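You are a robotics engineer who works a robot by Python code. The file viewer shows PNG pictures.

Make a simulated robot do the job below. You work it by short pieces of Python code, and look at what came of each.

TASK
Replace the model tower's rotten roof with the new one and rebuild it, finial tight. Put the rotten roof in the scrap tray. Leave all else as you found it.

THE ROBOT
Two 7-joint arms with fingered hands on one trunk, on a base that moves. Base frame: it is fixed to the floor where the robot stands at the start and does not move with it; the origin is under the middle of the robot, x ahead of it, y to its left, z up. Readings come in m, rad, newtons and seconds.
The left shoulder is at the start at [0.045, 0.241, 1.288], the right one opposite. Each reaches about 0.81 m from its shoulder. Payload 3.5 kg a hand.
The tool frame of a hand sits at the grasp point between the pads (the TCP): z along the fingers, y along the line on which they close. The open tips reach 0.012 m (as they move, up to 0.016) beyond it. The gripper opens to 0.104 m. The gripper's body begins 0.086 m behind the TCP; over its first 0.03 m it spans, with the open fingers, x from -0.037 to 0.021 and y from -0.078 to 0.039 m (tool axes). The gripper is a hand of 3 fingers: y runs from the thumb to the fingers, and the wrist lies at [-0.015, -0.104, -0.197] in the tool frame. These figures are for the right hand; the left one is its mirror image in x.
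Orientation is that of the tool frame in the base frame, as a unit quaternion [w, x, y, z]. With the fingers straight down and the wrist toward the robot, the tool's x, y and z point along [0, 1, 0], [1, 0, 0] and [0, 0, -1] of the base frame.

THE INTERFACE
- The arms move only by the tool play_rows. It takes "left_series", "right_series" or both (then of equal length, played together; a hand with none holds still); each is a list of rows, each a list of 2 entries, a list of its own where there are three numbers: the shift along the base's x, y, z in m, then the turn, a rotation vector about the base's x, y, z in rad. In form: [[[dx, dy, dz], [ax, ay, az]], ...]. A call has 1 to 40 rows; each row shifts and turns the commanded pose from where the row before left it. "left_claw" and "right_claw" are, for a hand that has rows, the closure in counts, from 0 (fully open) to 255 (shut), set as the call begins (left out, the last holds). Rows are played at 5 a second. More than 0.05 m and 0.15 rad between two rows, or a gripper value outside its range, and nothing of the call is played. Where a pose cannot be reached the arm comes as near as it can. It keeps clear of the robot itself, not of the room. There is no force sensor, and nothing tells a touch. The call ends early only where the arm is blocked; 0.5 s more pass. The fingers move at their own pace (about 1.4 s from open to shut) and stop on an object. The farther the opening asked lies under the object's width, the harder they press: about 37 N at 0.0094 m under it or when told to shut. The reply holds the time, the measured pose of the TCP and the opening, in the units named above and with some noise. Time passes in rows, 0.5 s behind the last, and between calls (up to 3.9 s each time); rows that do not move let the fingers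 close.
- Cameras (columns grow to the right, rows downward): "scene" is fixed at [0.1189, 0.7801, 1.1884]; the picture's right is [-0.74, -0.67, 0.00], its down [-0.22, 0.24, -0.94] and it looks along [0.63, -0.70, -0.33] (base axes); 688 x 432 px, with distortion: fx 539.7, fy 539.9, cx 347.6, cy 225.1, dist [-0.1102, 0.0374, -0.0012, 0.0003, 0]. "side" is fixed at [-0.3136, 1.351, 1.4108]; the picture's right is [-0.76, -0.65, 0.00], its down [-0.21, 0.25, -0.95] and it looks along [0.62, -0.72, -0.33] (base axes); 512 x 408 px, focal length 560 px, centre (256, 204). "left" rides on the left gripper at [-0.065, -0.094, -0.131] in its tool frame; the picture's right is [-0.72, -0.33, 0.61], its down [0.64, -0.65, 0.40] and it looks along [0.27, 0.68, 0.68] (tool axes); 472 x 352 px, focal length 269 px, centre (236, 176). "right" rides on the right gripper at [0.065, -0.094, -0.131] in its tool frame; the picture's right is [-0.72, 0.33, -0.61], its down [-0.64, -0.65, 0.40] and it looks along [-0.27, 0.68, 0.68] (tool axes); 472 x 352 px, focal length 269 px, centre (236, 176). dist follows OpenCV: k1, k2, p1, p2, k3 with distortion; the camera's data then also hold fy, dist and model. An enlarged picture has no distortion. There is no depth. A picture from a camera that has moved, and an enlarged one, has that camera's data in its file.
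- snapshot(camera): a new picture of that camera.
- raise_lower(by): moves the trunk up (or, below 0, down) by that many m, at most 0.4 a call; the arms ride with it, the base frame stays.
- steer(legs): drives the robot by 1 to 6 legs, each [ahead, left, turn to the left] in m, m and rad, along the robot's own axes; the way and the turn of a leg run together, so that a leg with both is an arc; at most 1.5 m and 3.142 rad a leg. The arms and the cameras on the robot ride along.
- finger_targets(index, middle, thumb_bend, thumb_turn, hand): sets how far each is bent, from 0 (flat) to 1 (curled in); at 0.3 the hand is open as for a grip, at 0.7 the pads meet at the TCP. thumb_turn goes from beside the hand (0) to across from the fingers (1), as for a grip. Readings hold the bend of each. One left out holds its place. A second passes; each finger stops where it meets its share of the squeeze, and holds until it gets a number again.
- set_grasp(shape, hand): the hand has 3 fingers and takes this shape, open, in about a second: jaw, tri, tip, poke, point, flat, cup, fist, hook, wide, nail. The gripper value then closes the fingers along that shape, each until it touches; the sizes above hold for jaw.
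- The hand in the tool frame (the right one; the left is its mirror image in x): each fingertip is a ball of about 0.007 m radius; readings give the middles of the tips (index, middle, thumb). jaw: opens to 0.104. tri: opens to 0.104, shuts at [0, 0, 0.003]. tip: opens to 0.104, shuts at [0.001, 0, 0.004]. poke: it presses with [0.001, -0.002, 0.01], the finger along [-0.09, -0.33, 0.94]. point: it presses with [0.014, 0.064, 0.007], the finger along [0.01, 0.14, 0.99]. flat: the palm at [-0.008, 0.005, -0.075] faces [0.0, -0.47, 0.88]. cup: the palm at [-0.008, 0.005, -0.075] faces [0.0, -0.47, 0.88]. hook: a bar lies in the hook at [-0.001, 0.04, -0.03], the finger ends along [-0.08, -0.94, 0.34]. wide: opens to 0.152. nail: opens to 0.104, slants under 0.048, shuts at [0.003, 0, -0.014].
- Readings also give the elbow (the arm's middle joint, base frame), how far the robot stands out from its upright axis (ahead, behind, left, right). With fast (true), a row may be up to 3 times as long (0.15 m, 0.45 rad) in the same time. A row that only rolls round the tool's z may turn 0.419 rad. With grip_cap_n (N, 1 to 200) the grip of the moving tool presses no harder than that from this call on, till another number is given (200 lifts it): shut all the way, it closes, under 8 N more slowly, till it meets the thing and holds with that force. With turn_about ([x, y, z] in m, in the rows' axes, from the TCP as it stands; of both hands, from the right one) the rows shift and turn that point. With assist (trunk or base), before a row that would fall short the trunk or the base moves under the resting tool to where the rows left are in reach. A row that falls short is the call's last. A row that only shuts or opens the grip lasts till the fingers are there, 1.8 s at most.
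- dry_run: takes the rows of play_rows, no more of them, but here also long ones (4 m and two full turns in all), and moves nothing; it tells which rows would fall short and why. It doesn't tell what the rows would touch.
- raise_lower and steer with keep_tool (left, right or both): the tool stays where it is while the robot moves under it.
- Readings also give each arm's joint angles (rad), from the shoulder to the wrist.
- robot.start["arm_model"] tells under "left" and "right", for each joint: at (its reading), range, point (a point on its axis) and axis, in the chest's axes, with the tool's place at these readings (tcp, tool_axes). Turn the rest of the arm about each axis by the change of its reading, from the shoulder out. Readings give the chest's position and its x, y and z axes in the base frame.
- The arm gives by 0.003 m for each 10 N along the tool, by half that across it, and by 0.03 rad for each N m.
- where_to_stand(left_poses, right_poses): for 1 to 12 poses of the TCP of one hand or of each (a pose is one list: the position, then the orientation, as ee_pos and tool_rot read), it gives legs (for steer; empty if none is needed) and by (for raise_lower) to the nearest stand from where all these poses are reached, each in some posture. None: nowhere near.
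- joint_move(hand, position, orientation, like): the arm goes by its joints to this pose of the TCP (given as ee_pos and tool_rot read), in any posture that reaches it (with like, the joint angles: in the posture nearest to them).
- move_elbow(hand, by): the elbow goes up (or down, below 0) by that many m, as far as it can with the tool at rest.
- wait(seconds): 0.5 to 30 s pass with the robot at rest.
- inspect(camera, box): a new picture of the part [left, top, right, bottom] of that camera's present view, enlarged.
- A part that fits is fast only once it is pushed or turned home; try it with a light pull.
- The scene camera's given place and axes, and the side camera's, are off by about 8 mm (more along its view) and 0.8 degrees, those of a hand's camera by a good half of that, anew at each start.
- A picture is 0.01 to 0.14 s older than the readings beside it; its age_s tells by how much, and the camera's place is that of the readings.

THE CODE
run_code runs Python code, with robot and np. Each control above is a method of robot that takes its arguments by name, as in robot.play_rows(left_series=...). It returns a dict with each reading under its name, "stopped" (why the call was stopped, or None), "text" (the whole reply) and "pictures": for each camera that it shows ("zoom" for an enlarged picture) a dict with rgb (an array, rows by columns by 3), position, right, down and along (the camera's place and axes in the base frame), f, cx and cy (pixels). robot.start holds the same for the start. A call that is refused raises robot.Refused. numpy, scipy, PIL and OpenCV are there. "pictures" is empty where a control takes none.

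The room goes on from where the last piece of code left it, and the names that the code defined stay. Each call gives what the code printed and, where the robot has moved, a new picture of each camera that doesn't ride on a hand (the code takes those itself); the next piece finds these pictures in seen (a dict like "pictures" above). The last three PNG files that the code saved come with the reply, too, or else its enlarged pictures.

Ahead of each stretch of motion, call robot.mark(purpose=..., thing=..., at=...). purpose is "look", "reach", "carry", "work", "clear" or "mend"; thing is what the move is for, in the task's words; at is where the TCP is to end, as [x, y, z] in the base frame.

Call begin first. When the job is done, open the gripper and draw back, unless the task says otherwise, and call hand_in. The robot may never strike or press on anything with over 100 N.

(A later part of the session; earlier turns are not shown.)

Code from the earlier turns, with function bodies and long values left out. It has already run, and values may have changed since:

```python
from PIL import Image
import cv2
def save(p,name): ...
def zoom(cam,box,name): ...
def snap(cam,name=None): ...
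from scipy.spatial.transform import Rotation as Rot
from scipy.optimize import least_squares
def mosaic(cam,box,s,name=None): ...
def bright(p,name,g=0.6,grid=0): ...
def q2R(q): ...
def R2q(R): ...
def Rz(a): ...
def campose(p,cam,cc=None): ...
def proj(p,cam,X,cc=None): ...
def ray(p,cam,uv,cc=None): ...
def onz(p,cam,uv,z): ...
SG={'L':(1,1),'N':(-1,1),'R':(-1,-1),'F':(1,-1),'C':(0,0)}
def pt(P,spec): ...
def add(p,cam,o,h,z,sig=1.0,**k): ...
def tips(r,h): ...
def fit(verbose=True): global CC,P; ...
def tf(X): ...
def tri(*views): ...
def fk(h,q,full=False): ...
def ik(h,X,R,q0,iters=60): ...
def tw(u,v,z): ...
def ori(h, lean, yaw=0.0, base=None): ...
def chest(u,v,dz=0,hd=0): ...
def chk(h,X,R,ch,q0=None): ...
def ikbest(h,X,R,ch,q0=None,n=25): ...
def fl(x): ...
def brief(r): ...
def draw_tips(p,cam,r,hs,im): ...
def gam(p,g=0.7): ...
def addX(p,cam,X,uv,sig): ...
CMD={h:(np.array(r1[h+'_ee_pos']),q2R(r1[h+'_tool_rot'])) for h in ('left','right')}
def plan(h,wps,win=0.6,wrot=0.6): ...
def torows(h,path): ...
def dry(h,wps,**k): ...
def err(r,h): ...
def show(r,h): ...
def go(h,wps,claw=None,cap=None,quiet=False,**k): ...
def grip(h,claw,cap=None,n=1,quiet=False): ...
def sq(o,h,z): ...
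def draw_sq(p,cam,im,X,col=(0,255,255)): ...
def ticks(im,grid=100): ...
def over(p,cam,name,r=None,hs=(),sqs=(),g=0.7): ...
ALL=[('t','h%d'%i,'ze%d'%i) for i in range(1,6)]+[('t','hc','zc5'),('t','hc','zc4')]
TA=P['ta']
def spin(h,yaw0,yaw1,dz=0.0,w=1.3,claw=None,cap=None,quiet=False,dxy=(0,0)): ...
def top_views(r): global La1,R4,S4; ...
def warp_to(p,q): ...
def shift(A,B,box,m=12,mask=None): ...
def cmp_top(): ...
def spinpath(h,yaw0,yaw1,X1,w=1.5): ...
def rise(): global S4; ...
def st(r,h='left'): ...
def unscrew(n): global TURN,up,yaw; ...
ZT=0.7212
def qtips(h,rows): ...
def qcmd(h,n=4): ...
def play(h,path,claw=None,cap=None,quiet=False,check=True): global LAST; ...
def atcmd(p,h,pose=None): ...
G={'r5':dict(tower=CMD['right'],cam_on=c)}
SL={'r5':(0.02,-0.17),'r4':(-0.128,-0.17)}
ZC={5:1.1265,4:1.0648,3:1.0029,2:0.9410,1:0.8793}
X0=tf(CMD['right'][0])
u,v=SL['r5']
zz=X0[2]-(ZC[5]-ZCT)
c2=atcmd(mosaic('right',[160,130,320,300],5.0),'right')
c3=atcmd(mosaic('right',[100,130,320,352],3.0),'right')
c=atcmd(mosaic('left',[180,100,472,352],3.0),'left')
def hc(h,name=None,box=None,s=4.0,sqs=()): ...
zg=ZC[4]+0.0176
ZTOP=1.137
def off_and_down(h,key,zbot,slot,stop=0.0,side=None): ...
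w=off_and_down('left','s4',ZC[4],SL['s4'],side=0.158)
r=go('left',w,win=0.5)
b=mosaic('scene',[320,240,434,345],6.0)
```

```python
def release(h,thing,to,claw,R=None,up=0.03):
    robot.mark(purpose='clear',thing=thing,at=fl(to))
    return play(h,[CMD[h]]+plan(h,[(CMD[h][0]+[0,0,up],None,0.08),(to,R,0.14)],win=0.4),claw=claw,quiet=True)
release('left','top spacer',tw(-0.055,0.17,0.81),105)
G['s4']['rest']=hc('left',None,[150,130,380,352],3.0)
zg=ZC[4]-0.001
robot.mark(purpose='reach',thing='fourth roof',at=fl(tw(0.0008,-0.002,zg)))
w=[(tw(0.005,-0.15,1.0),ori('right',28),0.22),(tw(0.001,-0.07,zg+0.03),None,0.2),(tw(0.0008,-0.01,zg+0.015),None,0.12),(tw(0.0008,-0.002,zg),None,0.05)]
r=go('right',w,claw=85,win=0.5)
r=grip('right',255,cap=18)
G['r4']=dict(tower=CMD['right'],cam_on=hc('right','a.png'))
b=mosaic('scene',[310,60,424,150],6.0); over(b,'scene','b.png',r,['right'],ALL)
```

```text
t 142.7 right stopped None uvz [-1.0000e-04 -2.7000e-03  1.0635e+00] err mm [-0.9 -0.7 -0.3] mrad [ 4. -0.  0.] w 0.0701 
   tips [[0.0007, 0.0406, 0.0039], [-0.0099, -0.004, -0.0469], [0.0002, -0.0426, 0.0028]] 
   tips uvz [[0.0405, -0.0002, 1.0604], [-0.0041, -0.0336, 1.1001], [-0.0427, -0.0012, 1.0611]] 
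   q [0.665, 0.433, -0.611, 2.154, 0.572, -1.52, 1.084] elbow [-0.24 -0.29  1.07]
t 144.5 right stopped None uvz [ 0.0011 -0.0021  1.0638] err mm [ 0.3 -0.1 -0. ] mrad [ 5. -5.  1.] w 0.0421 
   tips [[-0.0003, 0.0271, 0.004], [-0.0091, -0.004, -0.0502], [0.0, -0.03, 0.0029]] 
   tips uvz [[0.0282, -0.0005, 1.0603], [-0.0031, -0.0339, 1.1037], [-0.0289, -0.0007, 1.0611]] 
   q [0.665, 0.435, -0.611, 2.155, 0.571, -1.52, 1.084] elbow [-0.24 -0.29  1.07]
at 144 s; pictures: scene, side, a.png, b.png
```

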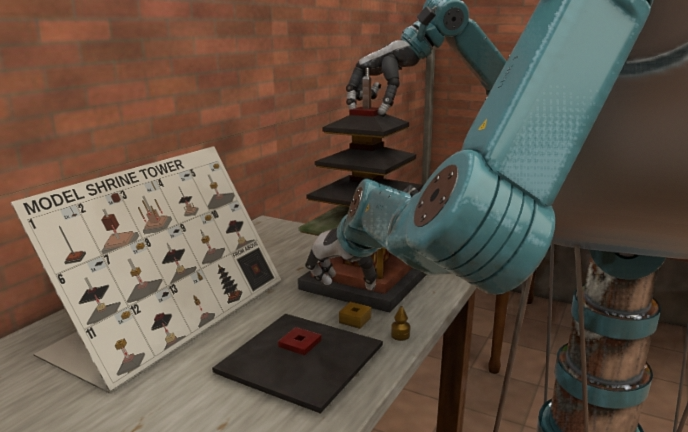

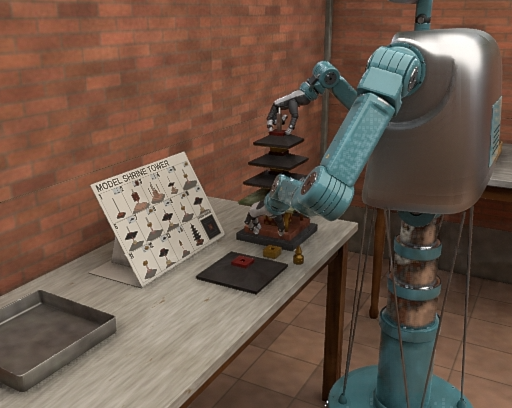

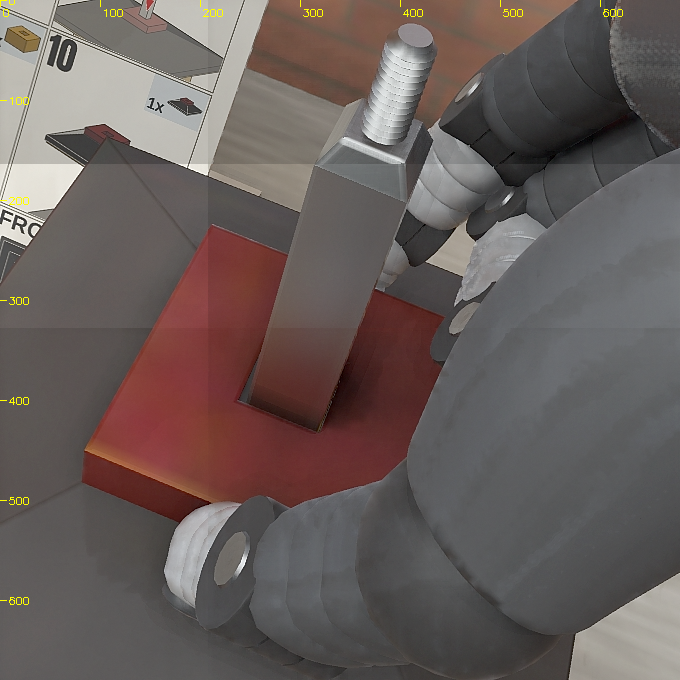

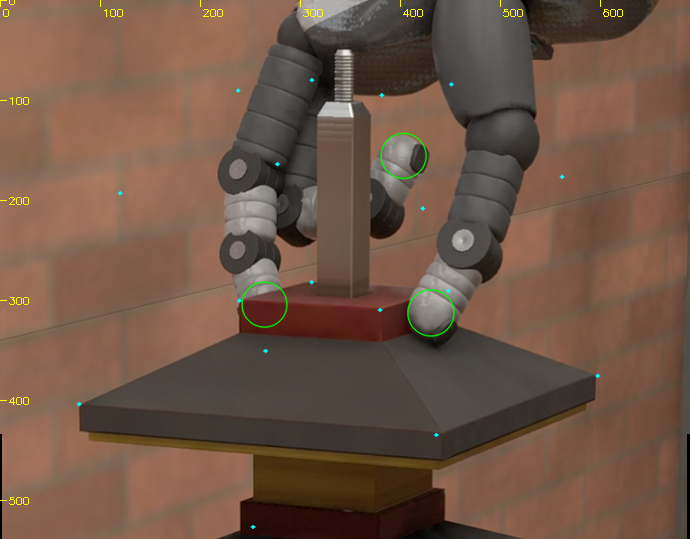

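```python
HR=0.0383
w=off_and_down('right','r4',ZC[4]-HR,SL['r4'],side=-0.182)
robot.mark(purpose='carry',thing='fourth roof',at=fl(w[-1][0]))
r=go('right',w,win=0.5); G['r4']['table']=CMD['right']
G['r4']['cam_tab']=hc('right','a.png')
b=mosaic('right',[0,0,472,352],2.0); over(b,'right','b.png',None,[],[]);
```

```text
t 150.0 right stopped None uvz [-0.1254 -0.1712  0.7596] err mm [1.8 0.8 1.4] mrad [ 3. -1. -3.] w 0.0392 
   tips [[-0.0002, 0.0266, 0.004], [-0.0092, -0.0031, -0.0593], [0.0, -0.03, 0.0029]] 
   tips uvz [[-0.0988, -0.1696, 0.756], [-0.1286, -0.2073, 0.8075], [-0.1554, -0.1698, 0.757]] 
   q [-0.257, 0.641, -0.298, 1.728, 0.836, -0.459, 0.272] elbow [-0.47 -0.35  1.05]
at 150 s; pictures: scene, side, a.png, b.png
```

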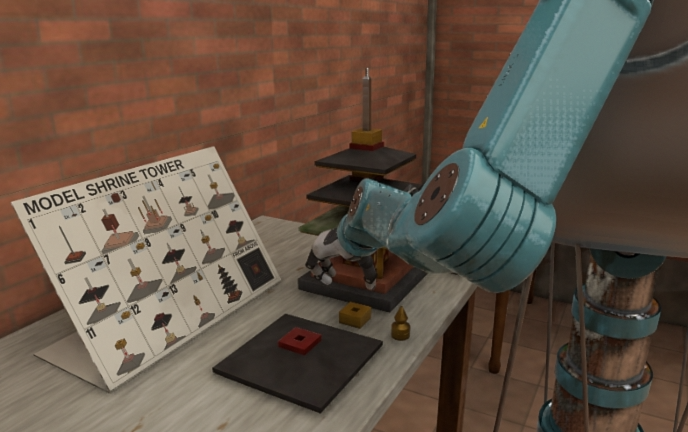

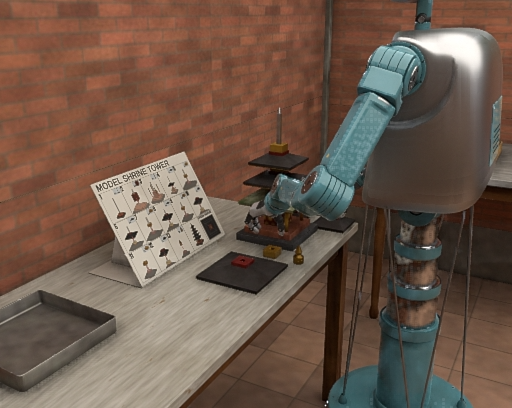

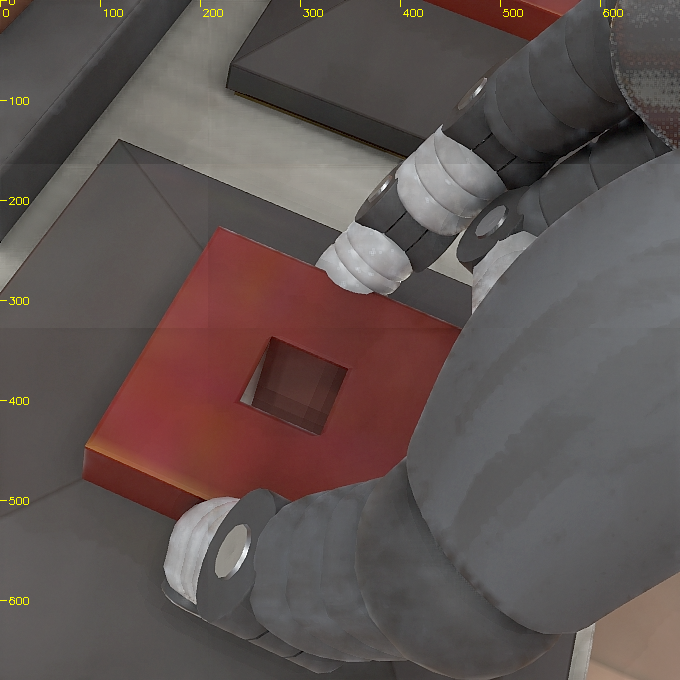

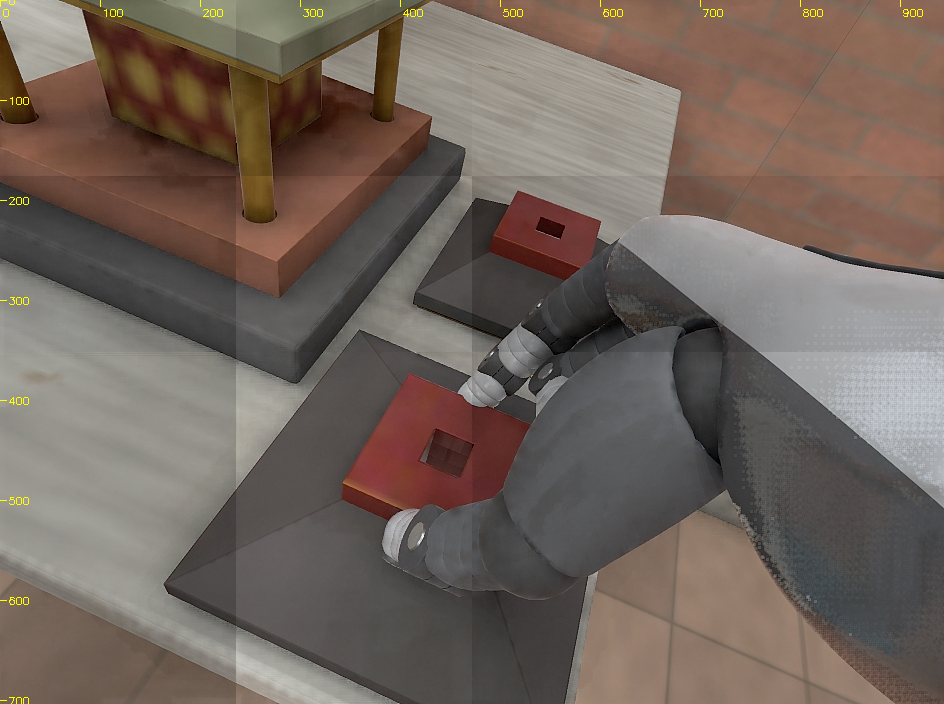

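```python
release('right','fourth roof',tw(-0.10,-0.185,0.84),85)
G['r4']['rest']=hc('right',None,[60,130,320,352],3.0)
zg=ZC[3]+0.0176
robot.mark(purpose='reach',thing='third spacer',at=fl(tw(0,0.001,zg)))
w=[(tw(-0.03,0.15,0.98),ori('left',28),0.22),(tw(0,0.07,zg+0.025),None,0.2),(tw(0,0.02,zg+0.008),None,0.12),(tw(0,0.0005,zg),None,0.06)]
r=go('left',w,claw=95,win=0.5)
r=grip('left',255,cap=15)
G['s3']=dict(tower=CMD['left'],cam_on=hc('left','a.png'))
b=mosaic('left',[0,0,472,352],2.0); over(b,'left','b.png',None,[],[]);
```

```text
t 156.3 left stopped None uvz [-3.0000e-04  2.2000e-03  1.0206e+00] err mm [-0.3  1.7  0.1] mrad [ 3. -0. -4.] w 0.0659 
   tips [[-0.0062, 0.0387, 0.0048], [0.0116, 0.0408, 0.0042], [0.0001, -0.0411, 0.0032]] 
   tips uvz [[0.0384, -0.0057, 1.0193], [0.0405, 0.0103, 1.0115], [-0.0414, 0.001, 1.0177]] 
   q [0.826, 0.234, -1.012, 1.918, 0.356, -1.412, 1.36] elbow [-0.2   0.35  1.08]
t 158.3 left stopped None uvz [8.0000e-04 5.0000e-04 1.0215e+00] err mm [0.8 0.  1. ] mrad [ 3. -3. -4.] w 0.0342 
   tips [[-0.0057, 0.0229, 0.0035], [0.0111, 0.0239, 0.004], [0.0006, -0.0286, 0.0031]] 
   tips uvz [[0.0237, -0.0062, 1.0211], [0.0248, 0.0084, 1.0128], [-0.0277, -0.0003, 1.0184]] 
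   q [0.826, 0.236, -1.011, 1.918, 0.356, -1.41, 1.36] elbow [-0.2   0.35  1.08]
at 158 s; pictures: scene, side, a.png, b.png
```

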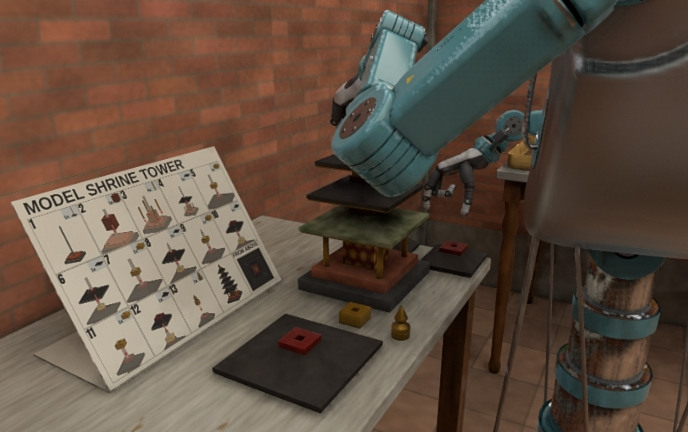

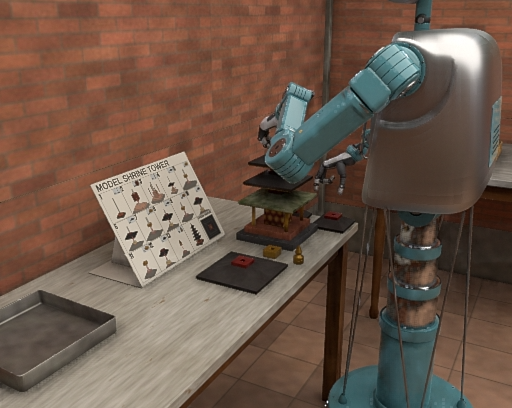

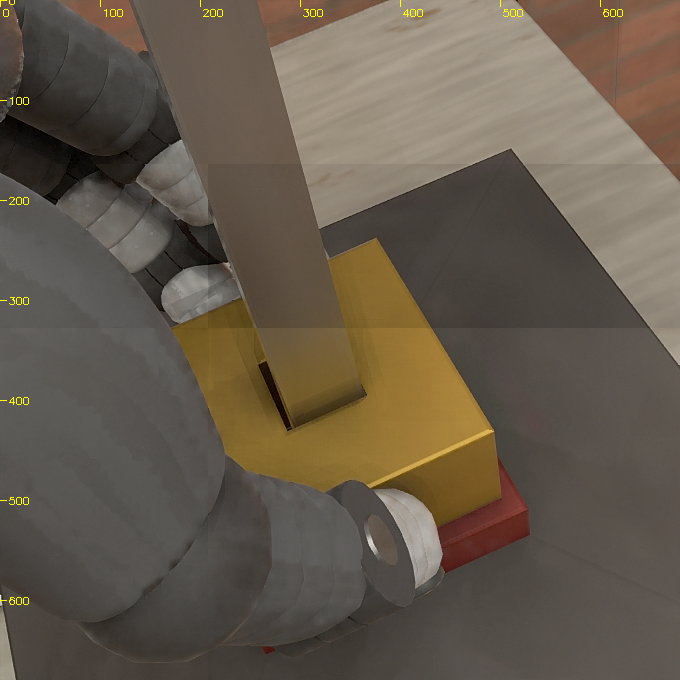

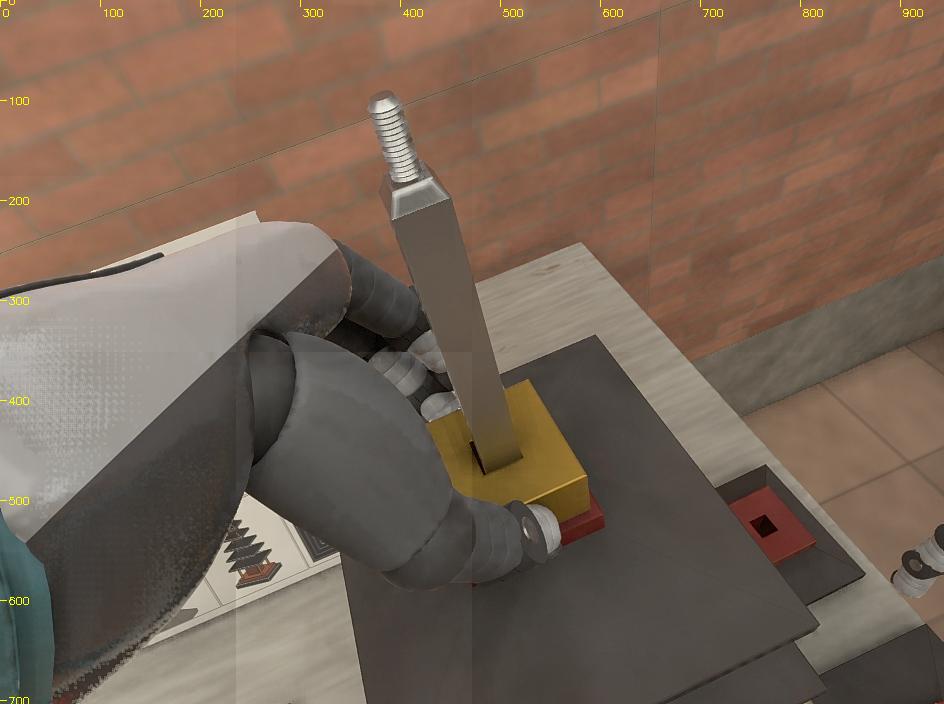

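```python
w=off_and_down('left','s3',ZC[3],SL['s3'],side=0.158)
robot.mark(purpose='carry',thing='third spacer',at=fl(w[-1][0]))
r=go('left',w,win=0.5); G['s3']['table']=CMD['left']
G['s3']['cam_tab']=hc('left','a.png')
release('left','third spacer',tw(0.025,0.16,0.80),105)
G['s3']['rest']=hc('left','b.png',[150,130,380,352],3.0)
# reach checks for the two big roofs
for nm,(u,v),yw in (('r3',(0.06,0.485),0),('r3',(0.05,0.485),0),('r3',(-0.10,0.49),0),('r2',(-0.10,0.495),0),('r3 far left',(-0.10,0.66),0)):
    X=tw(u,v,0.7585); rows=torows('left',[(tw(u,v,0.85),ori('left',28,yw)),(X,ori('left',28,yw))])
    print(nm,u,v,robot.dry_run(left_series=rows)['text'].split('\n')[0])
```

```text
t 164.0 left stopped None uvz [0.0348 0.1534 0.7387] err mm [-0.2  0.9  0.2] mrad [ 2. -1. -4.] w 0.0341 
   tips [[-0.0057, 0.0229, 0.0035], [0.011, 0.0233, 0.0039], [0.0006, -0.0286, 0.0031]] 
   tips uvz [[0.0577, 0.1466, 0.7383], [0.0581, 0.1612, 0.7301], [0.0062, 0.1526, 0.7356]] 
   q [0.531, 0.407, -1.033, 1.159, 0.454, -0.384, 0.991] elbow [-0.27  0.4   1.04]
r3 0.06 0.485 left hand would fall short: row 2 (row 2: the arm is stretched; short by 0.019 m and 0.0 rad; the last pose is in reach with the trunk moved by -0.1 m; with assist the robot looks for a place from which the rows are in reach)
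r3 0.05 0.485 left hand would fall short: row 2 (row 2: the arm is stretched; short by 0.009 m and 0.0 rad; the last pose is in reach with the trunk moved by -0.1 m; with assist the robot looks for a place from which the rows are in reach)
r3 -0.1 0.49 every row is in reach
r2 -0.1 0.495 every row is in reach
r3 far left -0.1 0.66 left hand would fall short: row 2 (row 2: the arm is stretched; short by 0.077 m and 0.0 rad; the last pose is in reach with the trunk moved by -0.15 m; with assist the robot looks for a place from which the rows are in reach)
at 167 s; pictures: scene, side, a.png, b.png
```

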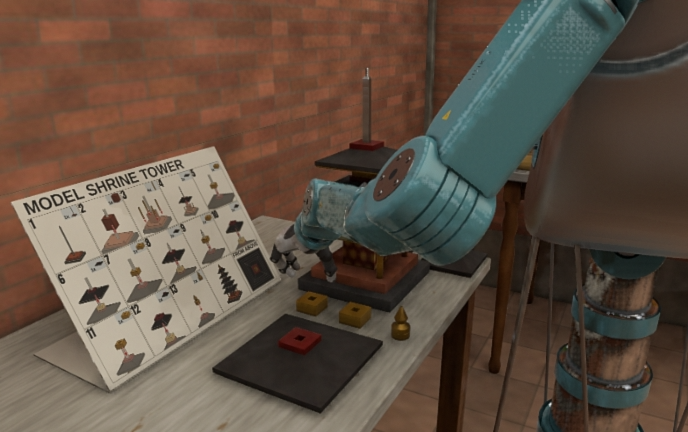

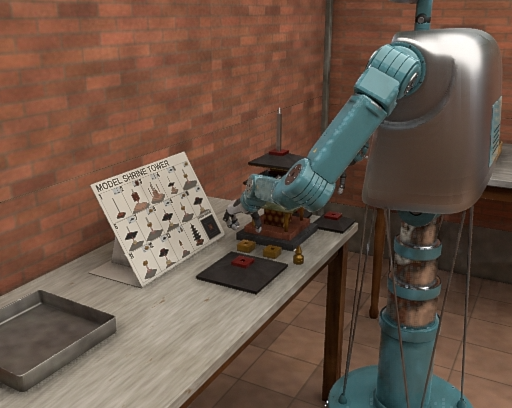

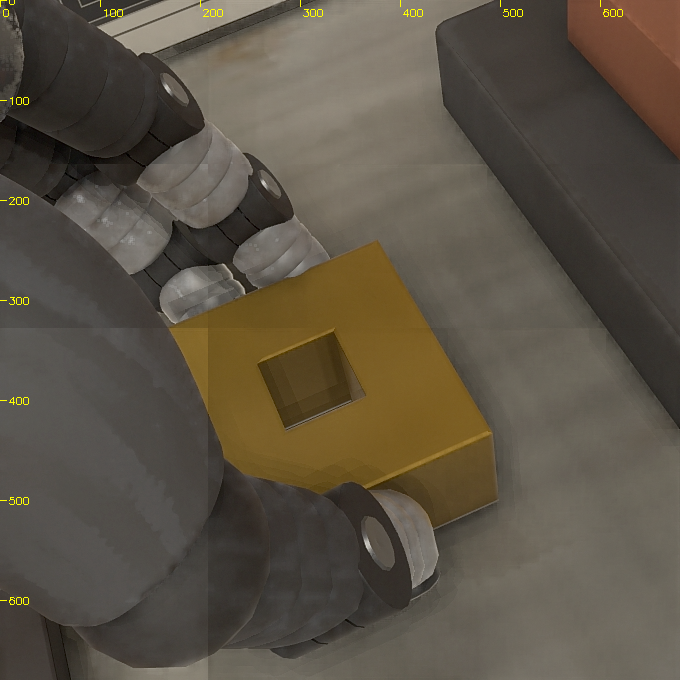

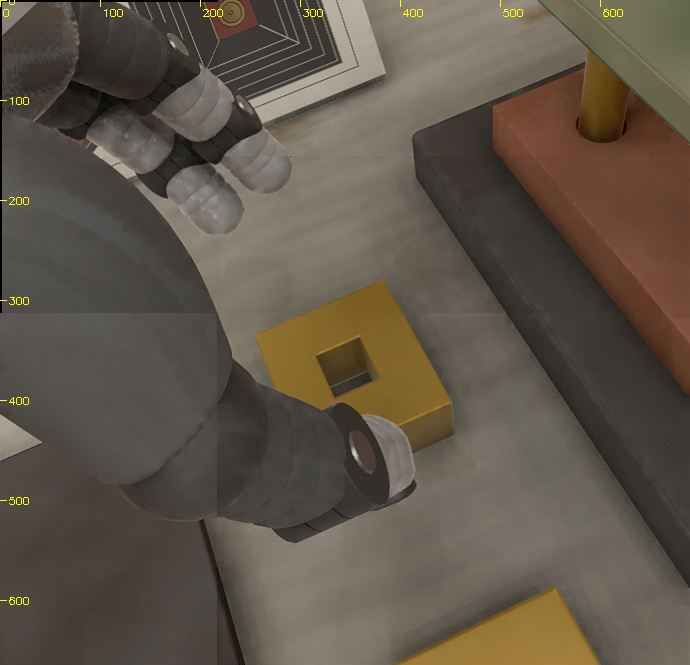

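```python
robot.mark(purpose='reach',thing='third roof',at=fl(tw(0,0.002,ZC[3])))
print('before',np.round((qcmd('left',2)-CMD['left'][0])*1000,1),np.round((qcmd('right',2)-CMD['right'][0])*1000,1))
r=robot.raise_lower(by=-0.08,keep_tool='both'); print(r['text'])
r=robot.set_grasp(shape='tip',hand='left'); LAST=r; show(r,'left'); show(r,'right')
xl,xr=qcmd('left'),qcmd('right'); print('after',np.round((xl-CMD['left'][0])*1000,1),np.round((xr-CMD['right'][0])*1000,1))
```

```text
before [-0.3  0.5 -0.3] [-0.1  0.1 -0.3]
time: 168.7
left_ee_pos: [0.731, 0.1741, 0.8003]
left_tool_rot: [0.188, 0.61, 0.755, -0.15]
left_grip_width: 0.0601
left_shape: jaw
left_bend: [0.47, 0.47, 0.47, 1.0]
left_fingertips: [[-0.0051, 0.0369, 0.0038], [0.0106, 0.0376, 0.004], [0.0012, -0.0394, 0.0031]]
left_joint angles: [0.559, 0.658, -0.916, 1.829, 0.435, -0.84, 1.152]
left_elbow: [0.3733, 0.4095, 0.9858]
right_ee_pos: [0.6824, -0.1896, 0.8412]
right_tool_rot: [-0.191, 0.608, 0.756, 0.15]
right_grip_width: 0.0722
right_shape: tip
right_bend: [0.42, 0.93, 0.42, 1.0]
right_fingertips: [[0.0004, 0.0417, 0.0036], [-0.0087, -0.0035, -0.0471], [-0.0004, -0.0432, 0.003]]
right_joint angles: [-0.314, 0.799, 0.021, 2.251, 0.824, -0.871, 0.586]
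right_elbow: [0.3699, -0.4712, 1.0072]
trunk travel left (down, up): [-0.304, 0.45]
robot x, y, heading: [0.2749, -0.0285, 0.208]
stands out: [0.555, 0.24, 0.482, 0.534]
chest position: [0.3213, -0.0183, 1.2119]
chest axes: [[0.9707, 0.2066, -0.1228], [-0.2081, 0.9781, 0.0], [0.1201, 0.0256, 0.9924]]
t 169.6 left stopped None uvz [0.0259 0.1601 0.7997] err mm [ 0.9  0.1 -0.3] mrad [ 3. -0. -4.] w 0.092 
   tips [[-0.0007, 0.058, 0.0015], [0.0093, -0.0036, -0.0466], [0.0004, -0.0589, 0.0017]] 
   tips uvz [[0.0839, 0.1586, 0.7987], [0.0224, 0.1901, 0.8366], [-0.033, 0.16, 0.798]] 
   q [0.559, 0.658, -0.916, 1.827, 0.436, -0.838, 1.15] elbow [-0.27  0.47  0.99]
t 169.6 right stopped None uvz [-0.0993 -0.1834  0.8405] err mm [0.7 1.6 0.5] mrad [ 2.  6. -1.] w 0.0722 
   tips [[0.0004, 0.0417, 0.0036], [-0.0087, -0.0035, -0.0471], [-0.0004, -0.0432, 0.003]] 
   tips uvz [[-0.0576, -0.1814, 0.8373], [-0.1026, -0.2133, 0.878], [-0.1425, -0.1823, 0.8379]] 
   q [-0.312, 0.799, 0.019, 2.25, 0.824, -0.869, 0.585] elbow [-0.47 -0.39  1.01]
after [ 0.1  0.7 -0.1] [ 0.4  1.1 -0.3]
at 173 s; pictures: scene, side
```

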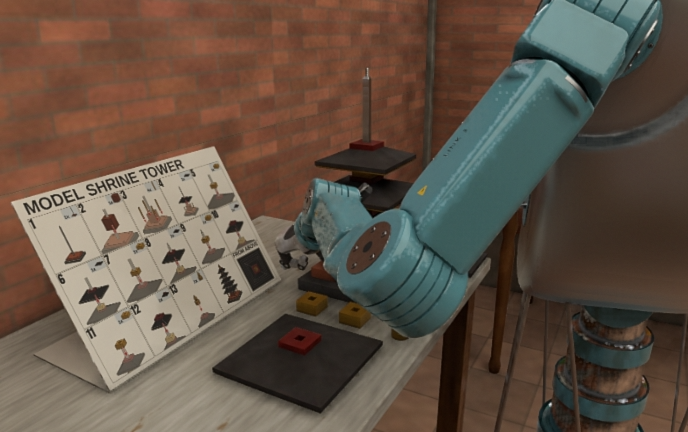

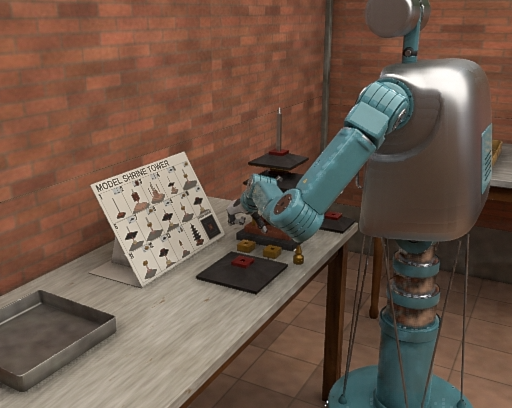

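```python
CMD['left']=(xl,Rot.from_rotvec(Rz(TA)@np.array([0.003,-0.001,-0.004])).as_matrix()@CMD['left'][1]); CMD['right']=(xr,CMD['right'][1])
def to_collar(h,z,thing,pre,claw=85,du=0.0008,dv=0.0):
    s=1 if h=='left' else -1; zg=z
    robot.mark(purpose='reach',thing=thing,at=fl(tw(du,s*0.002+dv,zg)))
    w=pre+[(tw(du,s*0.07,zg+0.03),ori(h,28),0.2),(tw(du,s*0.01+dv,zg+0.015),None,0.12),(tw(du,s*0.002+dv,zg),None,0.05)]
    return go(h,w,claw=claw,win=0.5)
r=to_collar('left',ZC[3]-0.001,'third roof',[(tw(0.01,0.15,0.96),ori('left',28),0.22)],dv=-0.0005)
r=grip('left',255,cap=20)
G['r3']=dict(tower=CMD['left'],cam_on=hc('left','a.png'))
b=mosaic('left',[0,0,472,352],2.0); over(b,'left','b.png',None,[],[]);
```

```text
t 175.9 left stopped None uvz [0.0021 0.0013 1.003 ] err mm [ 1.3 -0.2  1.1] mrad [-2.  2. -0.] w 0.0704 
   tips [[-0.0005, 0.0411, 0.0041], [0.009, -0.0047, -0.0465], [-0.0004, -0.0415, 0.0026]] 
   tips uvz [[0.0432, -0.0011, 0.9996], [-0.0025, 0.0311, 1.0398], [-0.0394, -0.0003, 1.001]] 
   q [1.019, 0.229, -1.005, 2.04, 0.466, -1.59, 1.454] elbow [-0.15  0.35  1.03]
t 177.7 left stopped None uvz [0.0024 0.0013 1.0034] err mm [ 1.6 -0.2  1.5] mrad [-3. -1.  1.] w 0.0415 
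   tips [[-0.0001, 0.0253, 0.0039], [0.0091, -0.0037, -0.0496], [0.0003, -0.0312, 0.0033]] 
   tips uvz [[0.0277, -0.0006, 1.0], [-0.0014, 0.0327, 1.0428], [-0.0288, -0.0, 1.0003]] 
   q [1.019, 0.229, -1.005, 2.04, 0.466, -1.588, 1.452] elbow [-0.15  0.35  1.03]
at 178 s; pictures: scene, side, a.png, b.png
```

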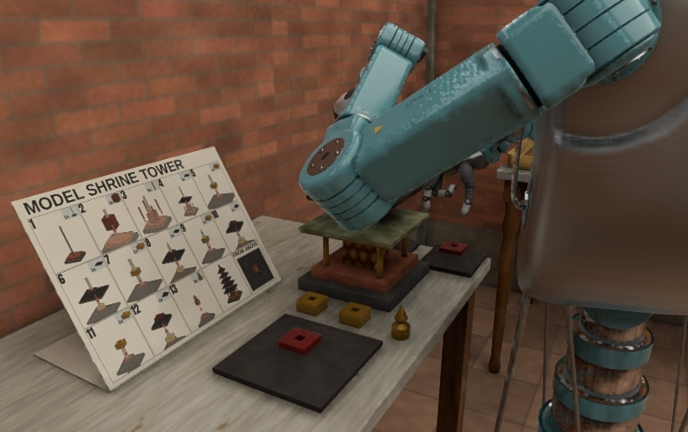

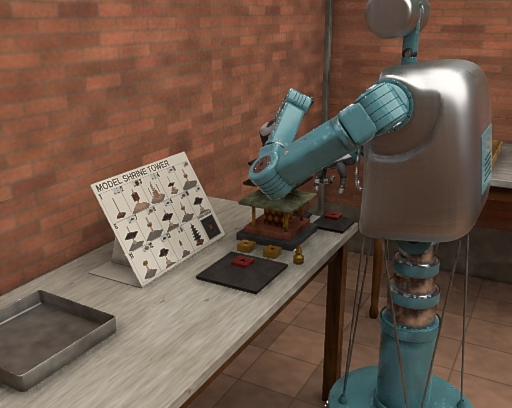

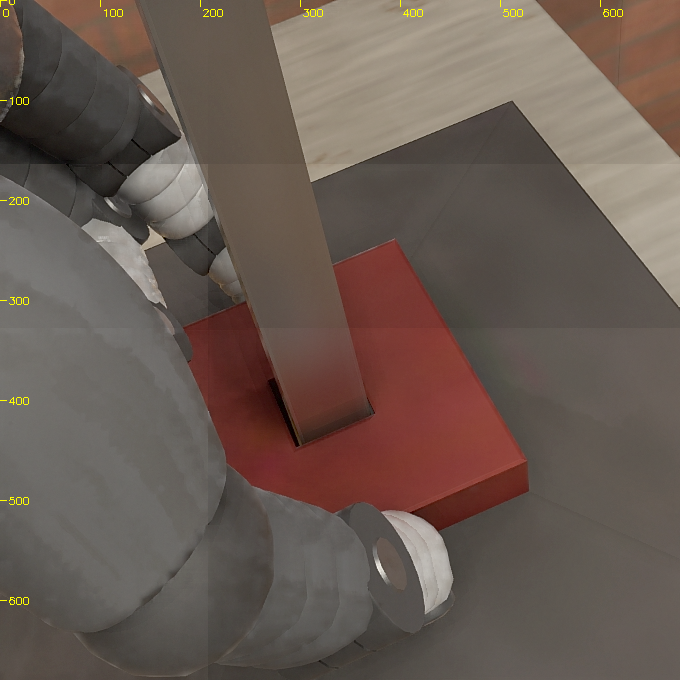

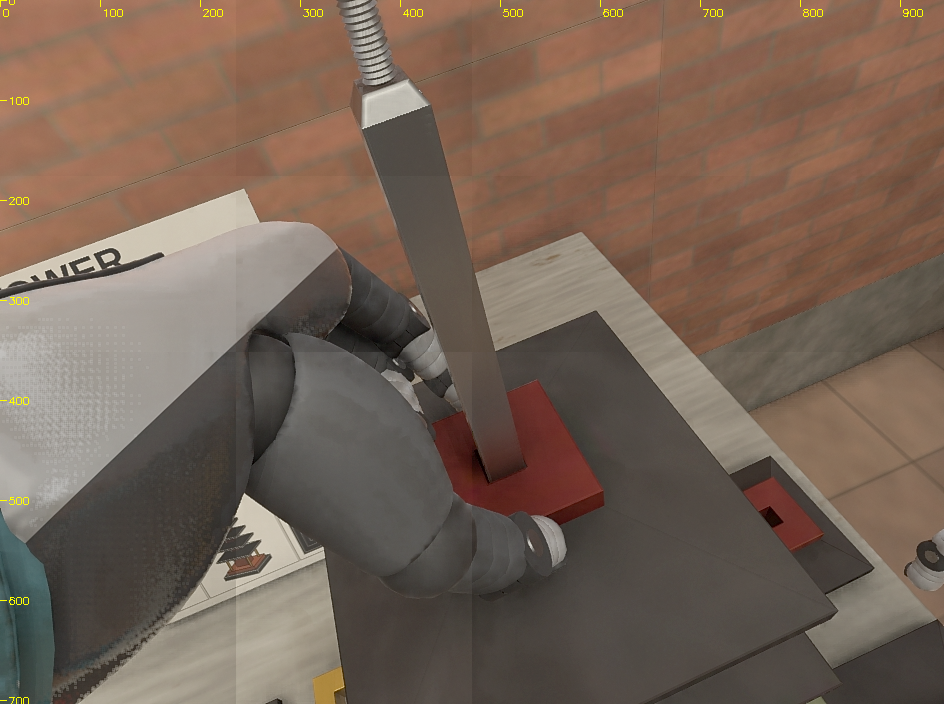

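```python
SL.update(r3=(0.064,0.482),r2=(-0.106,0.497))
def off_far(h,zbot,slot,stop=0.0,half=0.08):
    X0=tf(CMD[h][0]); u,v=slot
    zc=X0[2]+ZTOP-zbot; zz=X0[2]-zbot+ZT; U,V=u+X0[0],v+X0[1]
    return [(tw(X0[0],X0[1],X0[2]+0.012),None,0.04),(tw(X0[0],X0[1],zc),None,0.09),(tw(X0[0],X0[1],zc+0.026),None,0.09),
       (tw(0.01,half+0.045,zc+0.02),None,0.18),(tw(0.02+0.2*U,0.36,1.04),None,0.23),(tw(U-0.005,V,zz+0.09),None,0.23),(tw(U,V,zz+0.04),None,0.18),(tw(U,V,zz+0.008),None,0.08),(tw(U,V,zz+stop-0.0003),None,0.025)]
w=off_far('left',ZC[3]-HR,SL['r3'],stop=0.005)
robot.mark(purpose='carry',thing='third roof',at=fl(w[-1][0]-[0,0,0.005]))
r=go('left',w,win=0.5)
c=hc('left','a.png')
b=mosaic('scene',[60,300,290,432],3.0); over(b,'scene','b.png',r,['left'],[])
```

```text
t 184.8 left stopped None uvz [0.0647 0.4832 0.7629] err mm [-0.1 -0.3 -0.3] mrad [0. 2. 3.] w 0.0003 
   tips [[-0.0018, 0.0028, 0.0042], [0.0082, -0.003, -0.0575], [0.0011, -0.0054, 0.0022]] 
   tips uvz [[0.0675, 0.4797, 0.76], [0.0617, 0.5174, 0.8098], [0.0593, 0.4832, 0.7605]] 
   q [0.525, 0.895, -0.522, 1.025, 1.78, -0.74, -0.403] elbow [-0.29  0.53  1.03]
at 185 s; pictures: scene, side, a.png, b.png
```

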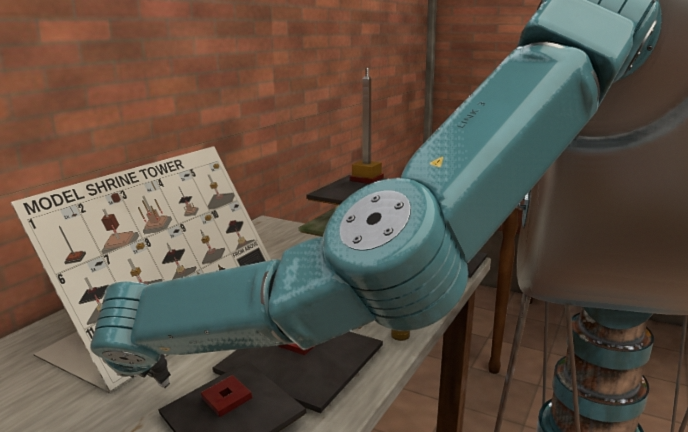

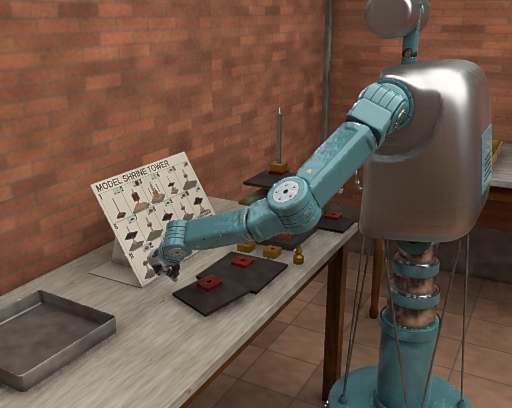

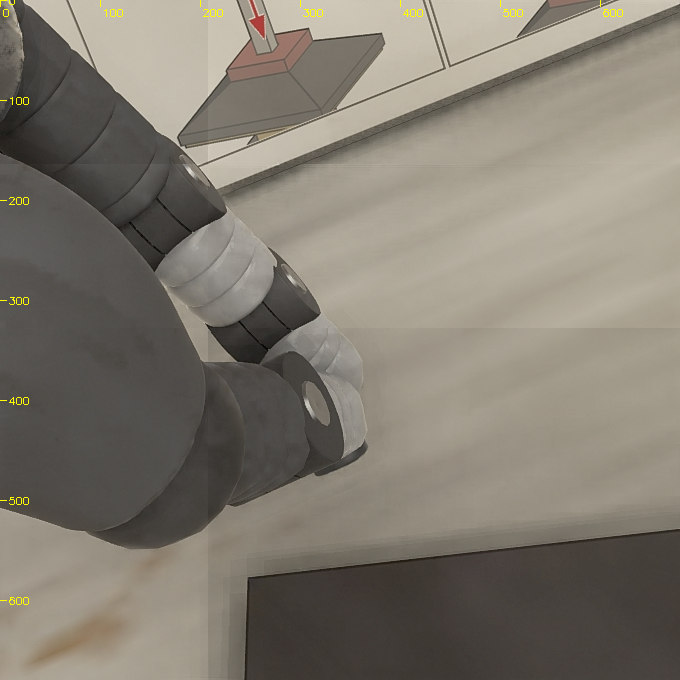

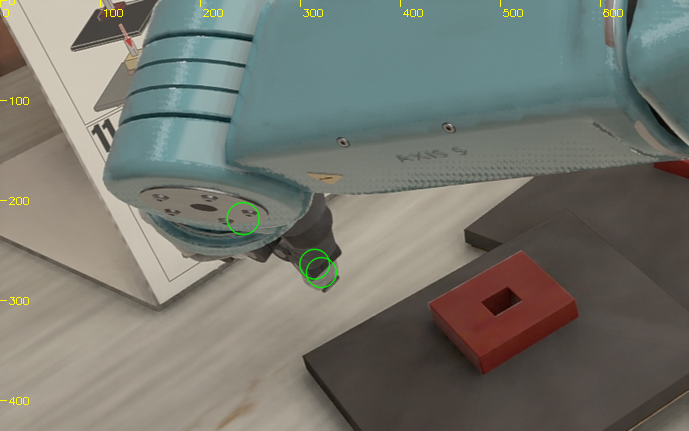

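```python
D5=mosaic('side',[160,215,330,325],6.0); over(D5,'side','a.png',None,[],[('n','h1','zne'),('n','hc','znc')])
S5=mosaic('scene',[150,300,420,432],4.0); over(S5,'scene','b.png',None,[],[('n','h1','zne'),('n','hc','znc')])
L5=atcmd(mosaic('left',[0,0,472,352],2.0),'left'); over(L5,'left','c.png',None,[],[('n','h1','zne'),('n','hc','znc')])
```

```text
at 185 s; pictures: a.png, b.png, c.png
```

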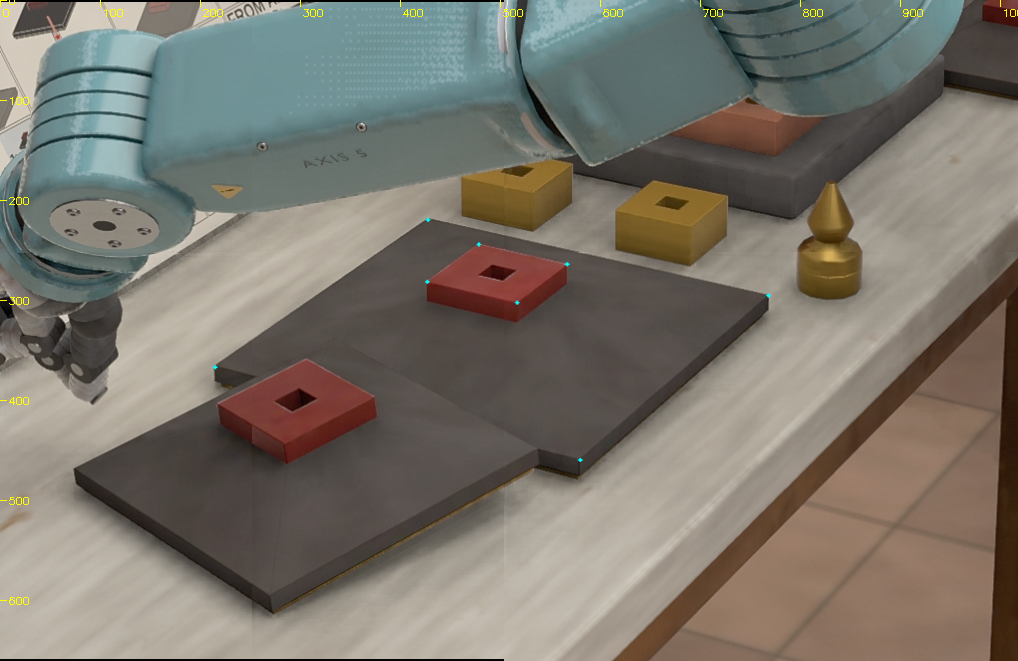

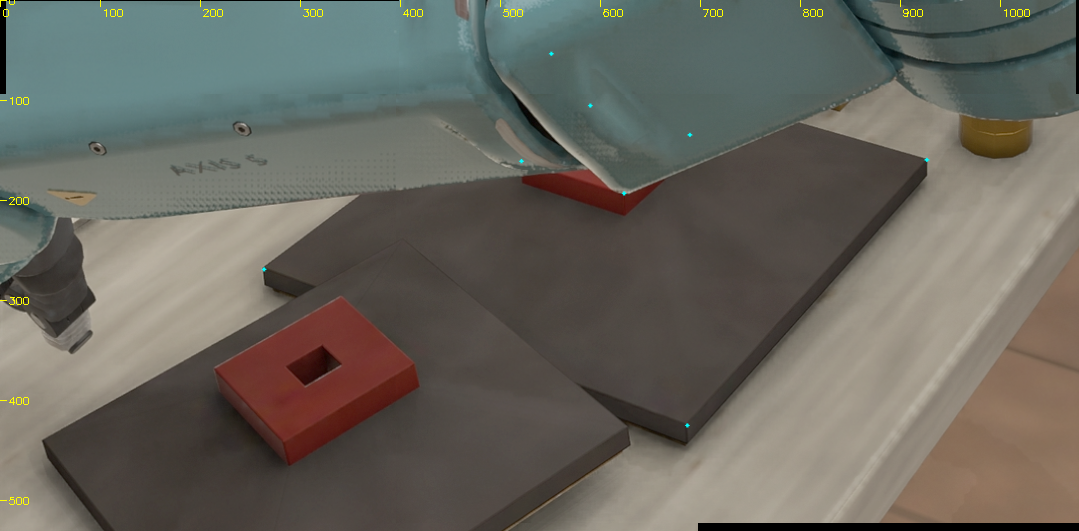

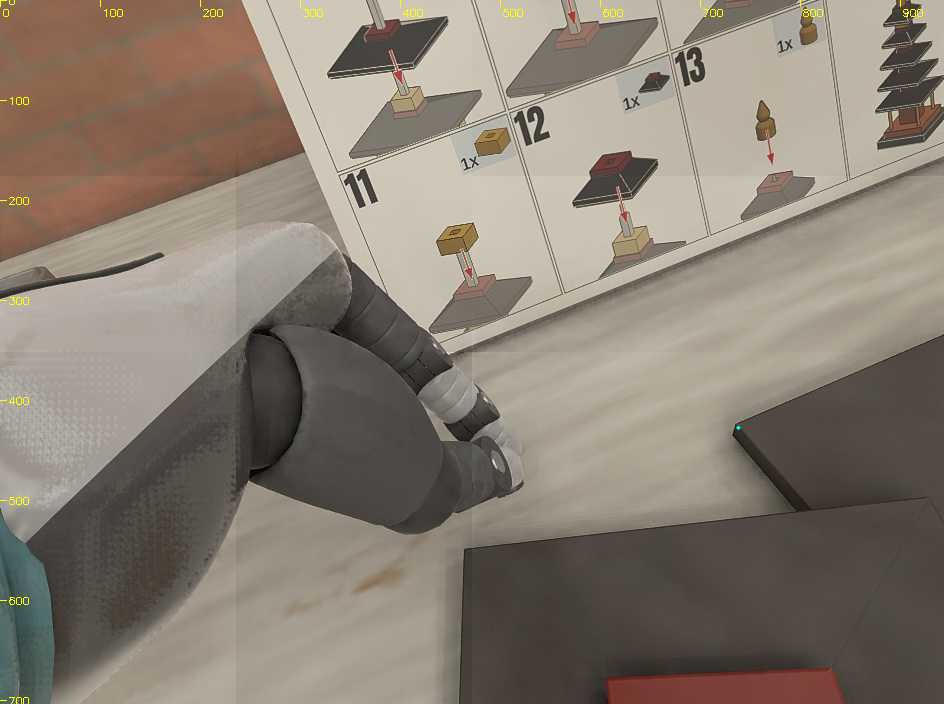

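```python
HH={5:0.0499,4:0.0597,3:0.0708,2:0.0826,1:0.0946}
def rpt(k,kind,c):
    s=SG[c]; h,z={'c':(0.0238,0),'b':(0.0238,-0.010),'h':(0.0066,0),'e':(HH.get(k,0),-0.0288),'f':(HH.get(k,0),-0.0366),'s':(0.0209,0),'t':(0.0209,-0.0233)}[kind]
    return np.array([s[0]*h,s[1]*h,z])
def pnp(k,obs,X0,R0=None,flat=False,fixz=False,verbose=True):
    R0=Rz(TA) if R0 is None else R0
    def un(x): return x[:3],Rot.from_rotvec(x[3:]).as_matrix()@R0
    def res(x):
        X,R=un(x); r=[proj(p,cam,X+R@rpt(k,n[0],n[1]))[0]-uv for p,cam,d in obs for n,uv in d.items()]
        r.append(x[3:5]*(1e5 if flat else 1)); r.append([(x[2]-X0[2])*(1e6 if fixz else 1)])
        return np.concatenate(r)
    s=least_squares(res,np.r_[X0,0,0,0],x_scale=0.01); X,R=un(s.x)
    if verbose: print('uvz',np.round(tf(X),4),'rot deg (u,v,z)',np.round(np.degrees(Rot.from_matrix(Rz(-TA)@R).as_rotvec()),2),'rms',np.sqrt((s.fun**2).mean()).round(2))
    return X,R
ob=[(S5,'scene',dict(cF=(342,296),cR=(415,362),cN=(285,441),cL=(214,369),bN=(289,466),bR=(419,386),eF=(403,238),eR=(628,427),eL=(42,440))),
    (D5,'side',dict(cF=(307,358),cR=(374,396),cN=(285,446),cL=(218,404),eR=(537,448),eN=(272,596),eL=(74,468)))]
XF,RF=pnp(3,ob,tw(-0.04,0.45,0.77))
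pnp(3,[(L5,'left',dict(eL=(464,549),eF=(927,497),cL=(607,679),cF=(832,668)))],XF,RF)
print('in the pinch:')
for key,h,k,p,d in (('r3','left',3,G['r3']['cam_on'],dict(cF=(395,239),cR=(527,461),bR=(528,491),eF=(513,101),hN=(296,447),hR=(374,412),hL=(269,381))),
                    ('r4','right',4,G['r4']['cam_on'],dict(cL=(212,225),cN=(85,451),bN=(83,482),eL=(110,138),hN=(234,401),hR=(319,433))),
                    ('r4','right',4,G['r4']['cam_tab'],dict(cL=(219,227),cN=(86,445),bN=(84,479),eL=(118,139),hN=(238,401),hR=(319,435),hL=(271,336),hF=(349,369)))):
    X,R=pnp(k,[(p,h,d)],tw(0,0,ZC[k]) if p is not G['r4']['cam_tab'] else tw(-0.128,-0.17,0.76))
    Xc,Rc=G[key]['tower' if p is not G['r4']['cam_tab'] else 'table']; print('   cap top centre minus TCP (uvz, mm)',np.round((X-Xc)@Rz(TA)*1000,1))
```

```text
uvz [-0.036   0.4662  0.7671] rot deg (u,v,z) [ -6.91   1.   -20.33] rms 0.77
uvz [-0.0349  0.4663  0.7672] rot deg (u,v,z) [ -6.36   1.21 -20.4 ] rms 0.16
in the pinch:
uvz [-1.5000e-03 -5.0000e-04  1.0025e+00] rot deg (u,v,z) [ 0.15  0.59 -0.02] rms 0.43
   cap top centre minus TCP (uvz, mm) [-2.3 -2.   0.6]
uvz [-6.000e-04  2.400e-03  1.064e+00] rot deg (u,v,z) [-0.94 -0.15  0.55] rms 1.2
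   cap top centre minus TCP (uvz, mm) [-1.4  4.4  0.2]
uvz [-0.1288 -0.1682  0.7588] rot deg (u,v,z) [-0.39  0.86 -0.78] rms 1.01
   cap top centre minus TCP (uvz, mm) [-1.6  3.8  0.6]
at 185 s; pictures: none, as the robot has not moved
```

```python
from scipy.ndimage import map_coordinates, gaussian_filter
def edges_for(k):
    E=[]; cs='LNRF'
    kinds=('s','h') if k==0 else ('c','h','e')
    for kd in kinds:
        for i in range(4): E.append((rpt(k,kd,cs[i]),rpt(k,kd,cs[(i+1)%4]),kd,i))
    lo='t' if k==0 else 'b'
    for i in range(4): E.append((rpt(k,lo,cs[i]),rpt(k,lo,cs[(i+1)%4]),lo,i))
    return E
NRM=[np.array([0,1,0.]),np.array([-1,0,0.]),np.array([0,-1,0.]),np.array([1,0,0.])]
def track(p,cam,k,X0,R0,name=None,rng=(14,7,4,3),flat=False,verbose=True,mast=False):
    im=gaussian_filter((p['rgb']/255.)**0.7,(1,1,0)); H,W=im.shape[:2]; X,R=X0.copy(),R0.copy(); t,_=campose(p,cam)
    for rg in rng:
        pts=[];tg=[];ns=[];wt=[]
        for A,B,kd,i in edges_for(k):
            if kd in 'bt' and (R@NRM[i])@(t-X-R@(A+B)/2)<0.03: continue
            n=10 if kd=='h' else 24
            Pm=A+(B-A)*np.linspace(0.1,0.9,n)[:,None]; uv=proj(p,cam,X+Pm@R.T); d=uv[-1]-uv[0]; d/=np.linalg.norm(d); nn=np.array([-d[1],d[0]])
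            s=np.arange(-rg-1,rg+1.01,0.5)
            for P3,c in zip(Pm,uv):
                if not(rg+6<c[0]<W-rg-6 and rg+6<c[1]<H-rg-6): continue
                prof=np.mean([[map_coordinates(im[:,:,ch],[c[1]+s*nn[1]+o*d[1],c[0]+s*nn[0]+o*d[0]],order=1) for ch in range(3)] for o in(-2,0,2)],0)
                if kd in 'cbhst':
                    pc=prof[0]-prof[2]
                    if pc.max()<0.07: continue
                g=np.linalg.norm(prof[:,4:]-prof[:,:-4],axis=0); j=g.argmax()
                if g[j]<0.035 or j in(0,len(g)-1): continue
                o=s[2:-2][j]+0.25*(g[j-1]-g[j+1])/(g[j-1]-2*g[j]+g[j+1]-1e-9)
                pts.append(P3); tg.append(c+o*nn); ns.append(nn)
        pts,tg,ns=map(np.array,(pts,tg,ns)); Rb=R.copy()
        def res(x):
            Rr=Rot.from_rotvec(x[3:]).as_matrix()@Rb; tilt=(Rr@[0,0,1.])[:2]
            return np.r_[((proj(p,cam,x[:3]+pts@Rr.T)-tg)*ns).sum(1),tilt*(3000 if flat else 10)]
        s_=least_squares(res,np.r_[X,0,0,0],loss='cauchy',f_scale=max(0.7,rg/6),x_scale=0.01); X=s_.x[:3]; R=Rot.from_rotvec(s_.x[3:]).as_matrix()@Rb
    inl=np.abs(s_.fun[:-2])<1.5
    if name:
        o=gam(p)
        for A,B,kd,i in edges_for(k):
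            for c in proj(p,cam,[X+R@A]): cv2.circle(o,(int(c[0]*16),int(c[1]*16)),32,(0,255,255),-1,cv2.LINE_AA,4)
        for c,ok in zip(tg,inl): cv2.circle(o,(int(c[0]),int(c[1])),1,(0,255,0) if ok else (255,0,255),-1)
        Image.fromarray(o).save(name)
    if verbose: print('  uvz',np.round(tf(X),4),'rot',np.round(np.degrees(Rot.from_matrix(Rz(-TA)@R).as_rotvec()),2),'inl',inl.sum(),'/',len(inl))
    return X,R
def rel(X,R,pose,h):
    # piece in the hand, in the axes of an untilted grip
    Rn=pose[1]@ori(h,28).T@Rz(TA); return np.round((X-pose[0])@Rn*1000,2),np.round(np.degrees(Rot.from_matrix(Rn.T@R).as_rotvec()),2)
X,R=track(G['r3']['cam_on'],'left',3,tw(-0.0015,-0.0005,1.0025),Rz(TA),'a.png'); print(rel(X,R,G['r3']['tower'],'left'))
X,R=track(G['r5']['cam_on'],'right',5,tw(0,0.0015,1.1263),Rz(TA),'b.png'); print(rel(X,R,G['r5']['tower'],'right'))
ps=(G['r5']['table'][0]+[0,0,0.0063],G['r5']['table'][1])
X,R=track(c2,'right',5,X+ps[0]-G['r5']['tower'][0],R,'c.png'); print(rel(X,R,ps,'right'))
```

```text
uvz [-1.1000e-03 -7.0000e-04  1.0018e+00] rot [0.22 0.2  0.08] inl 81 / 92
(array([-1.87, -2.19, -0.09]), array([0.22, 0.2 , 0.08]))
  uvz [-0.0016  0.0014  1.1273] rot [-0.48  0.16  0.32] inl 100 / 117
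(array([-2.37,  3.38,  1.89]), array([1.52, 0.16, 0.32]))
  uvz [ 0.018  -0.169   0.7671] rot [-0.89  0.46  0.69] inl 113 / 121
(array([-2.84,  2.89,  2.74]), array([1.11, 0.45, 0.69]))
at 185 s; pictures: a.png, b.png, c.png
```

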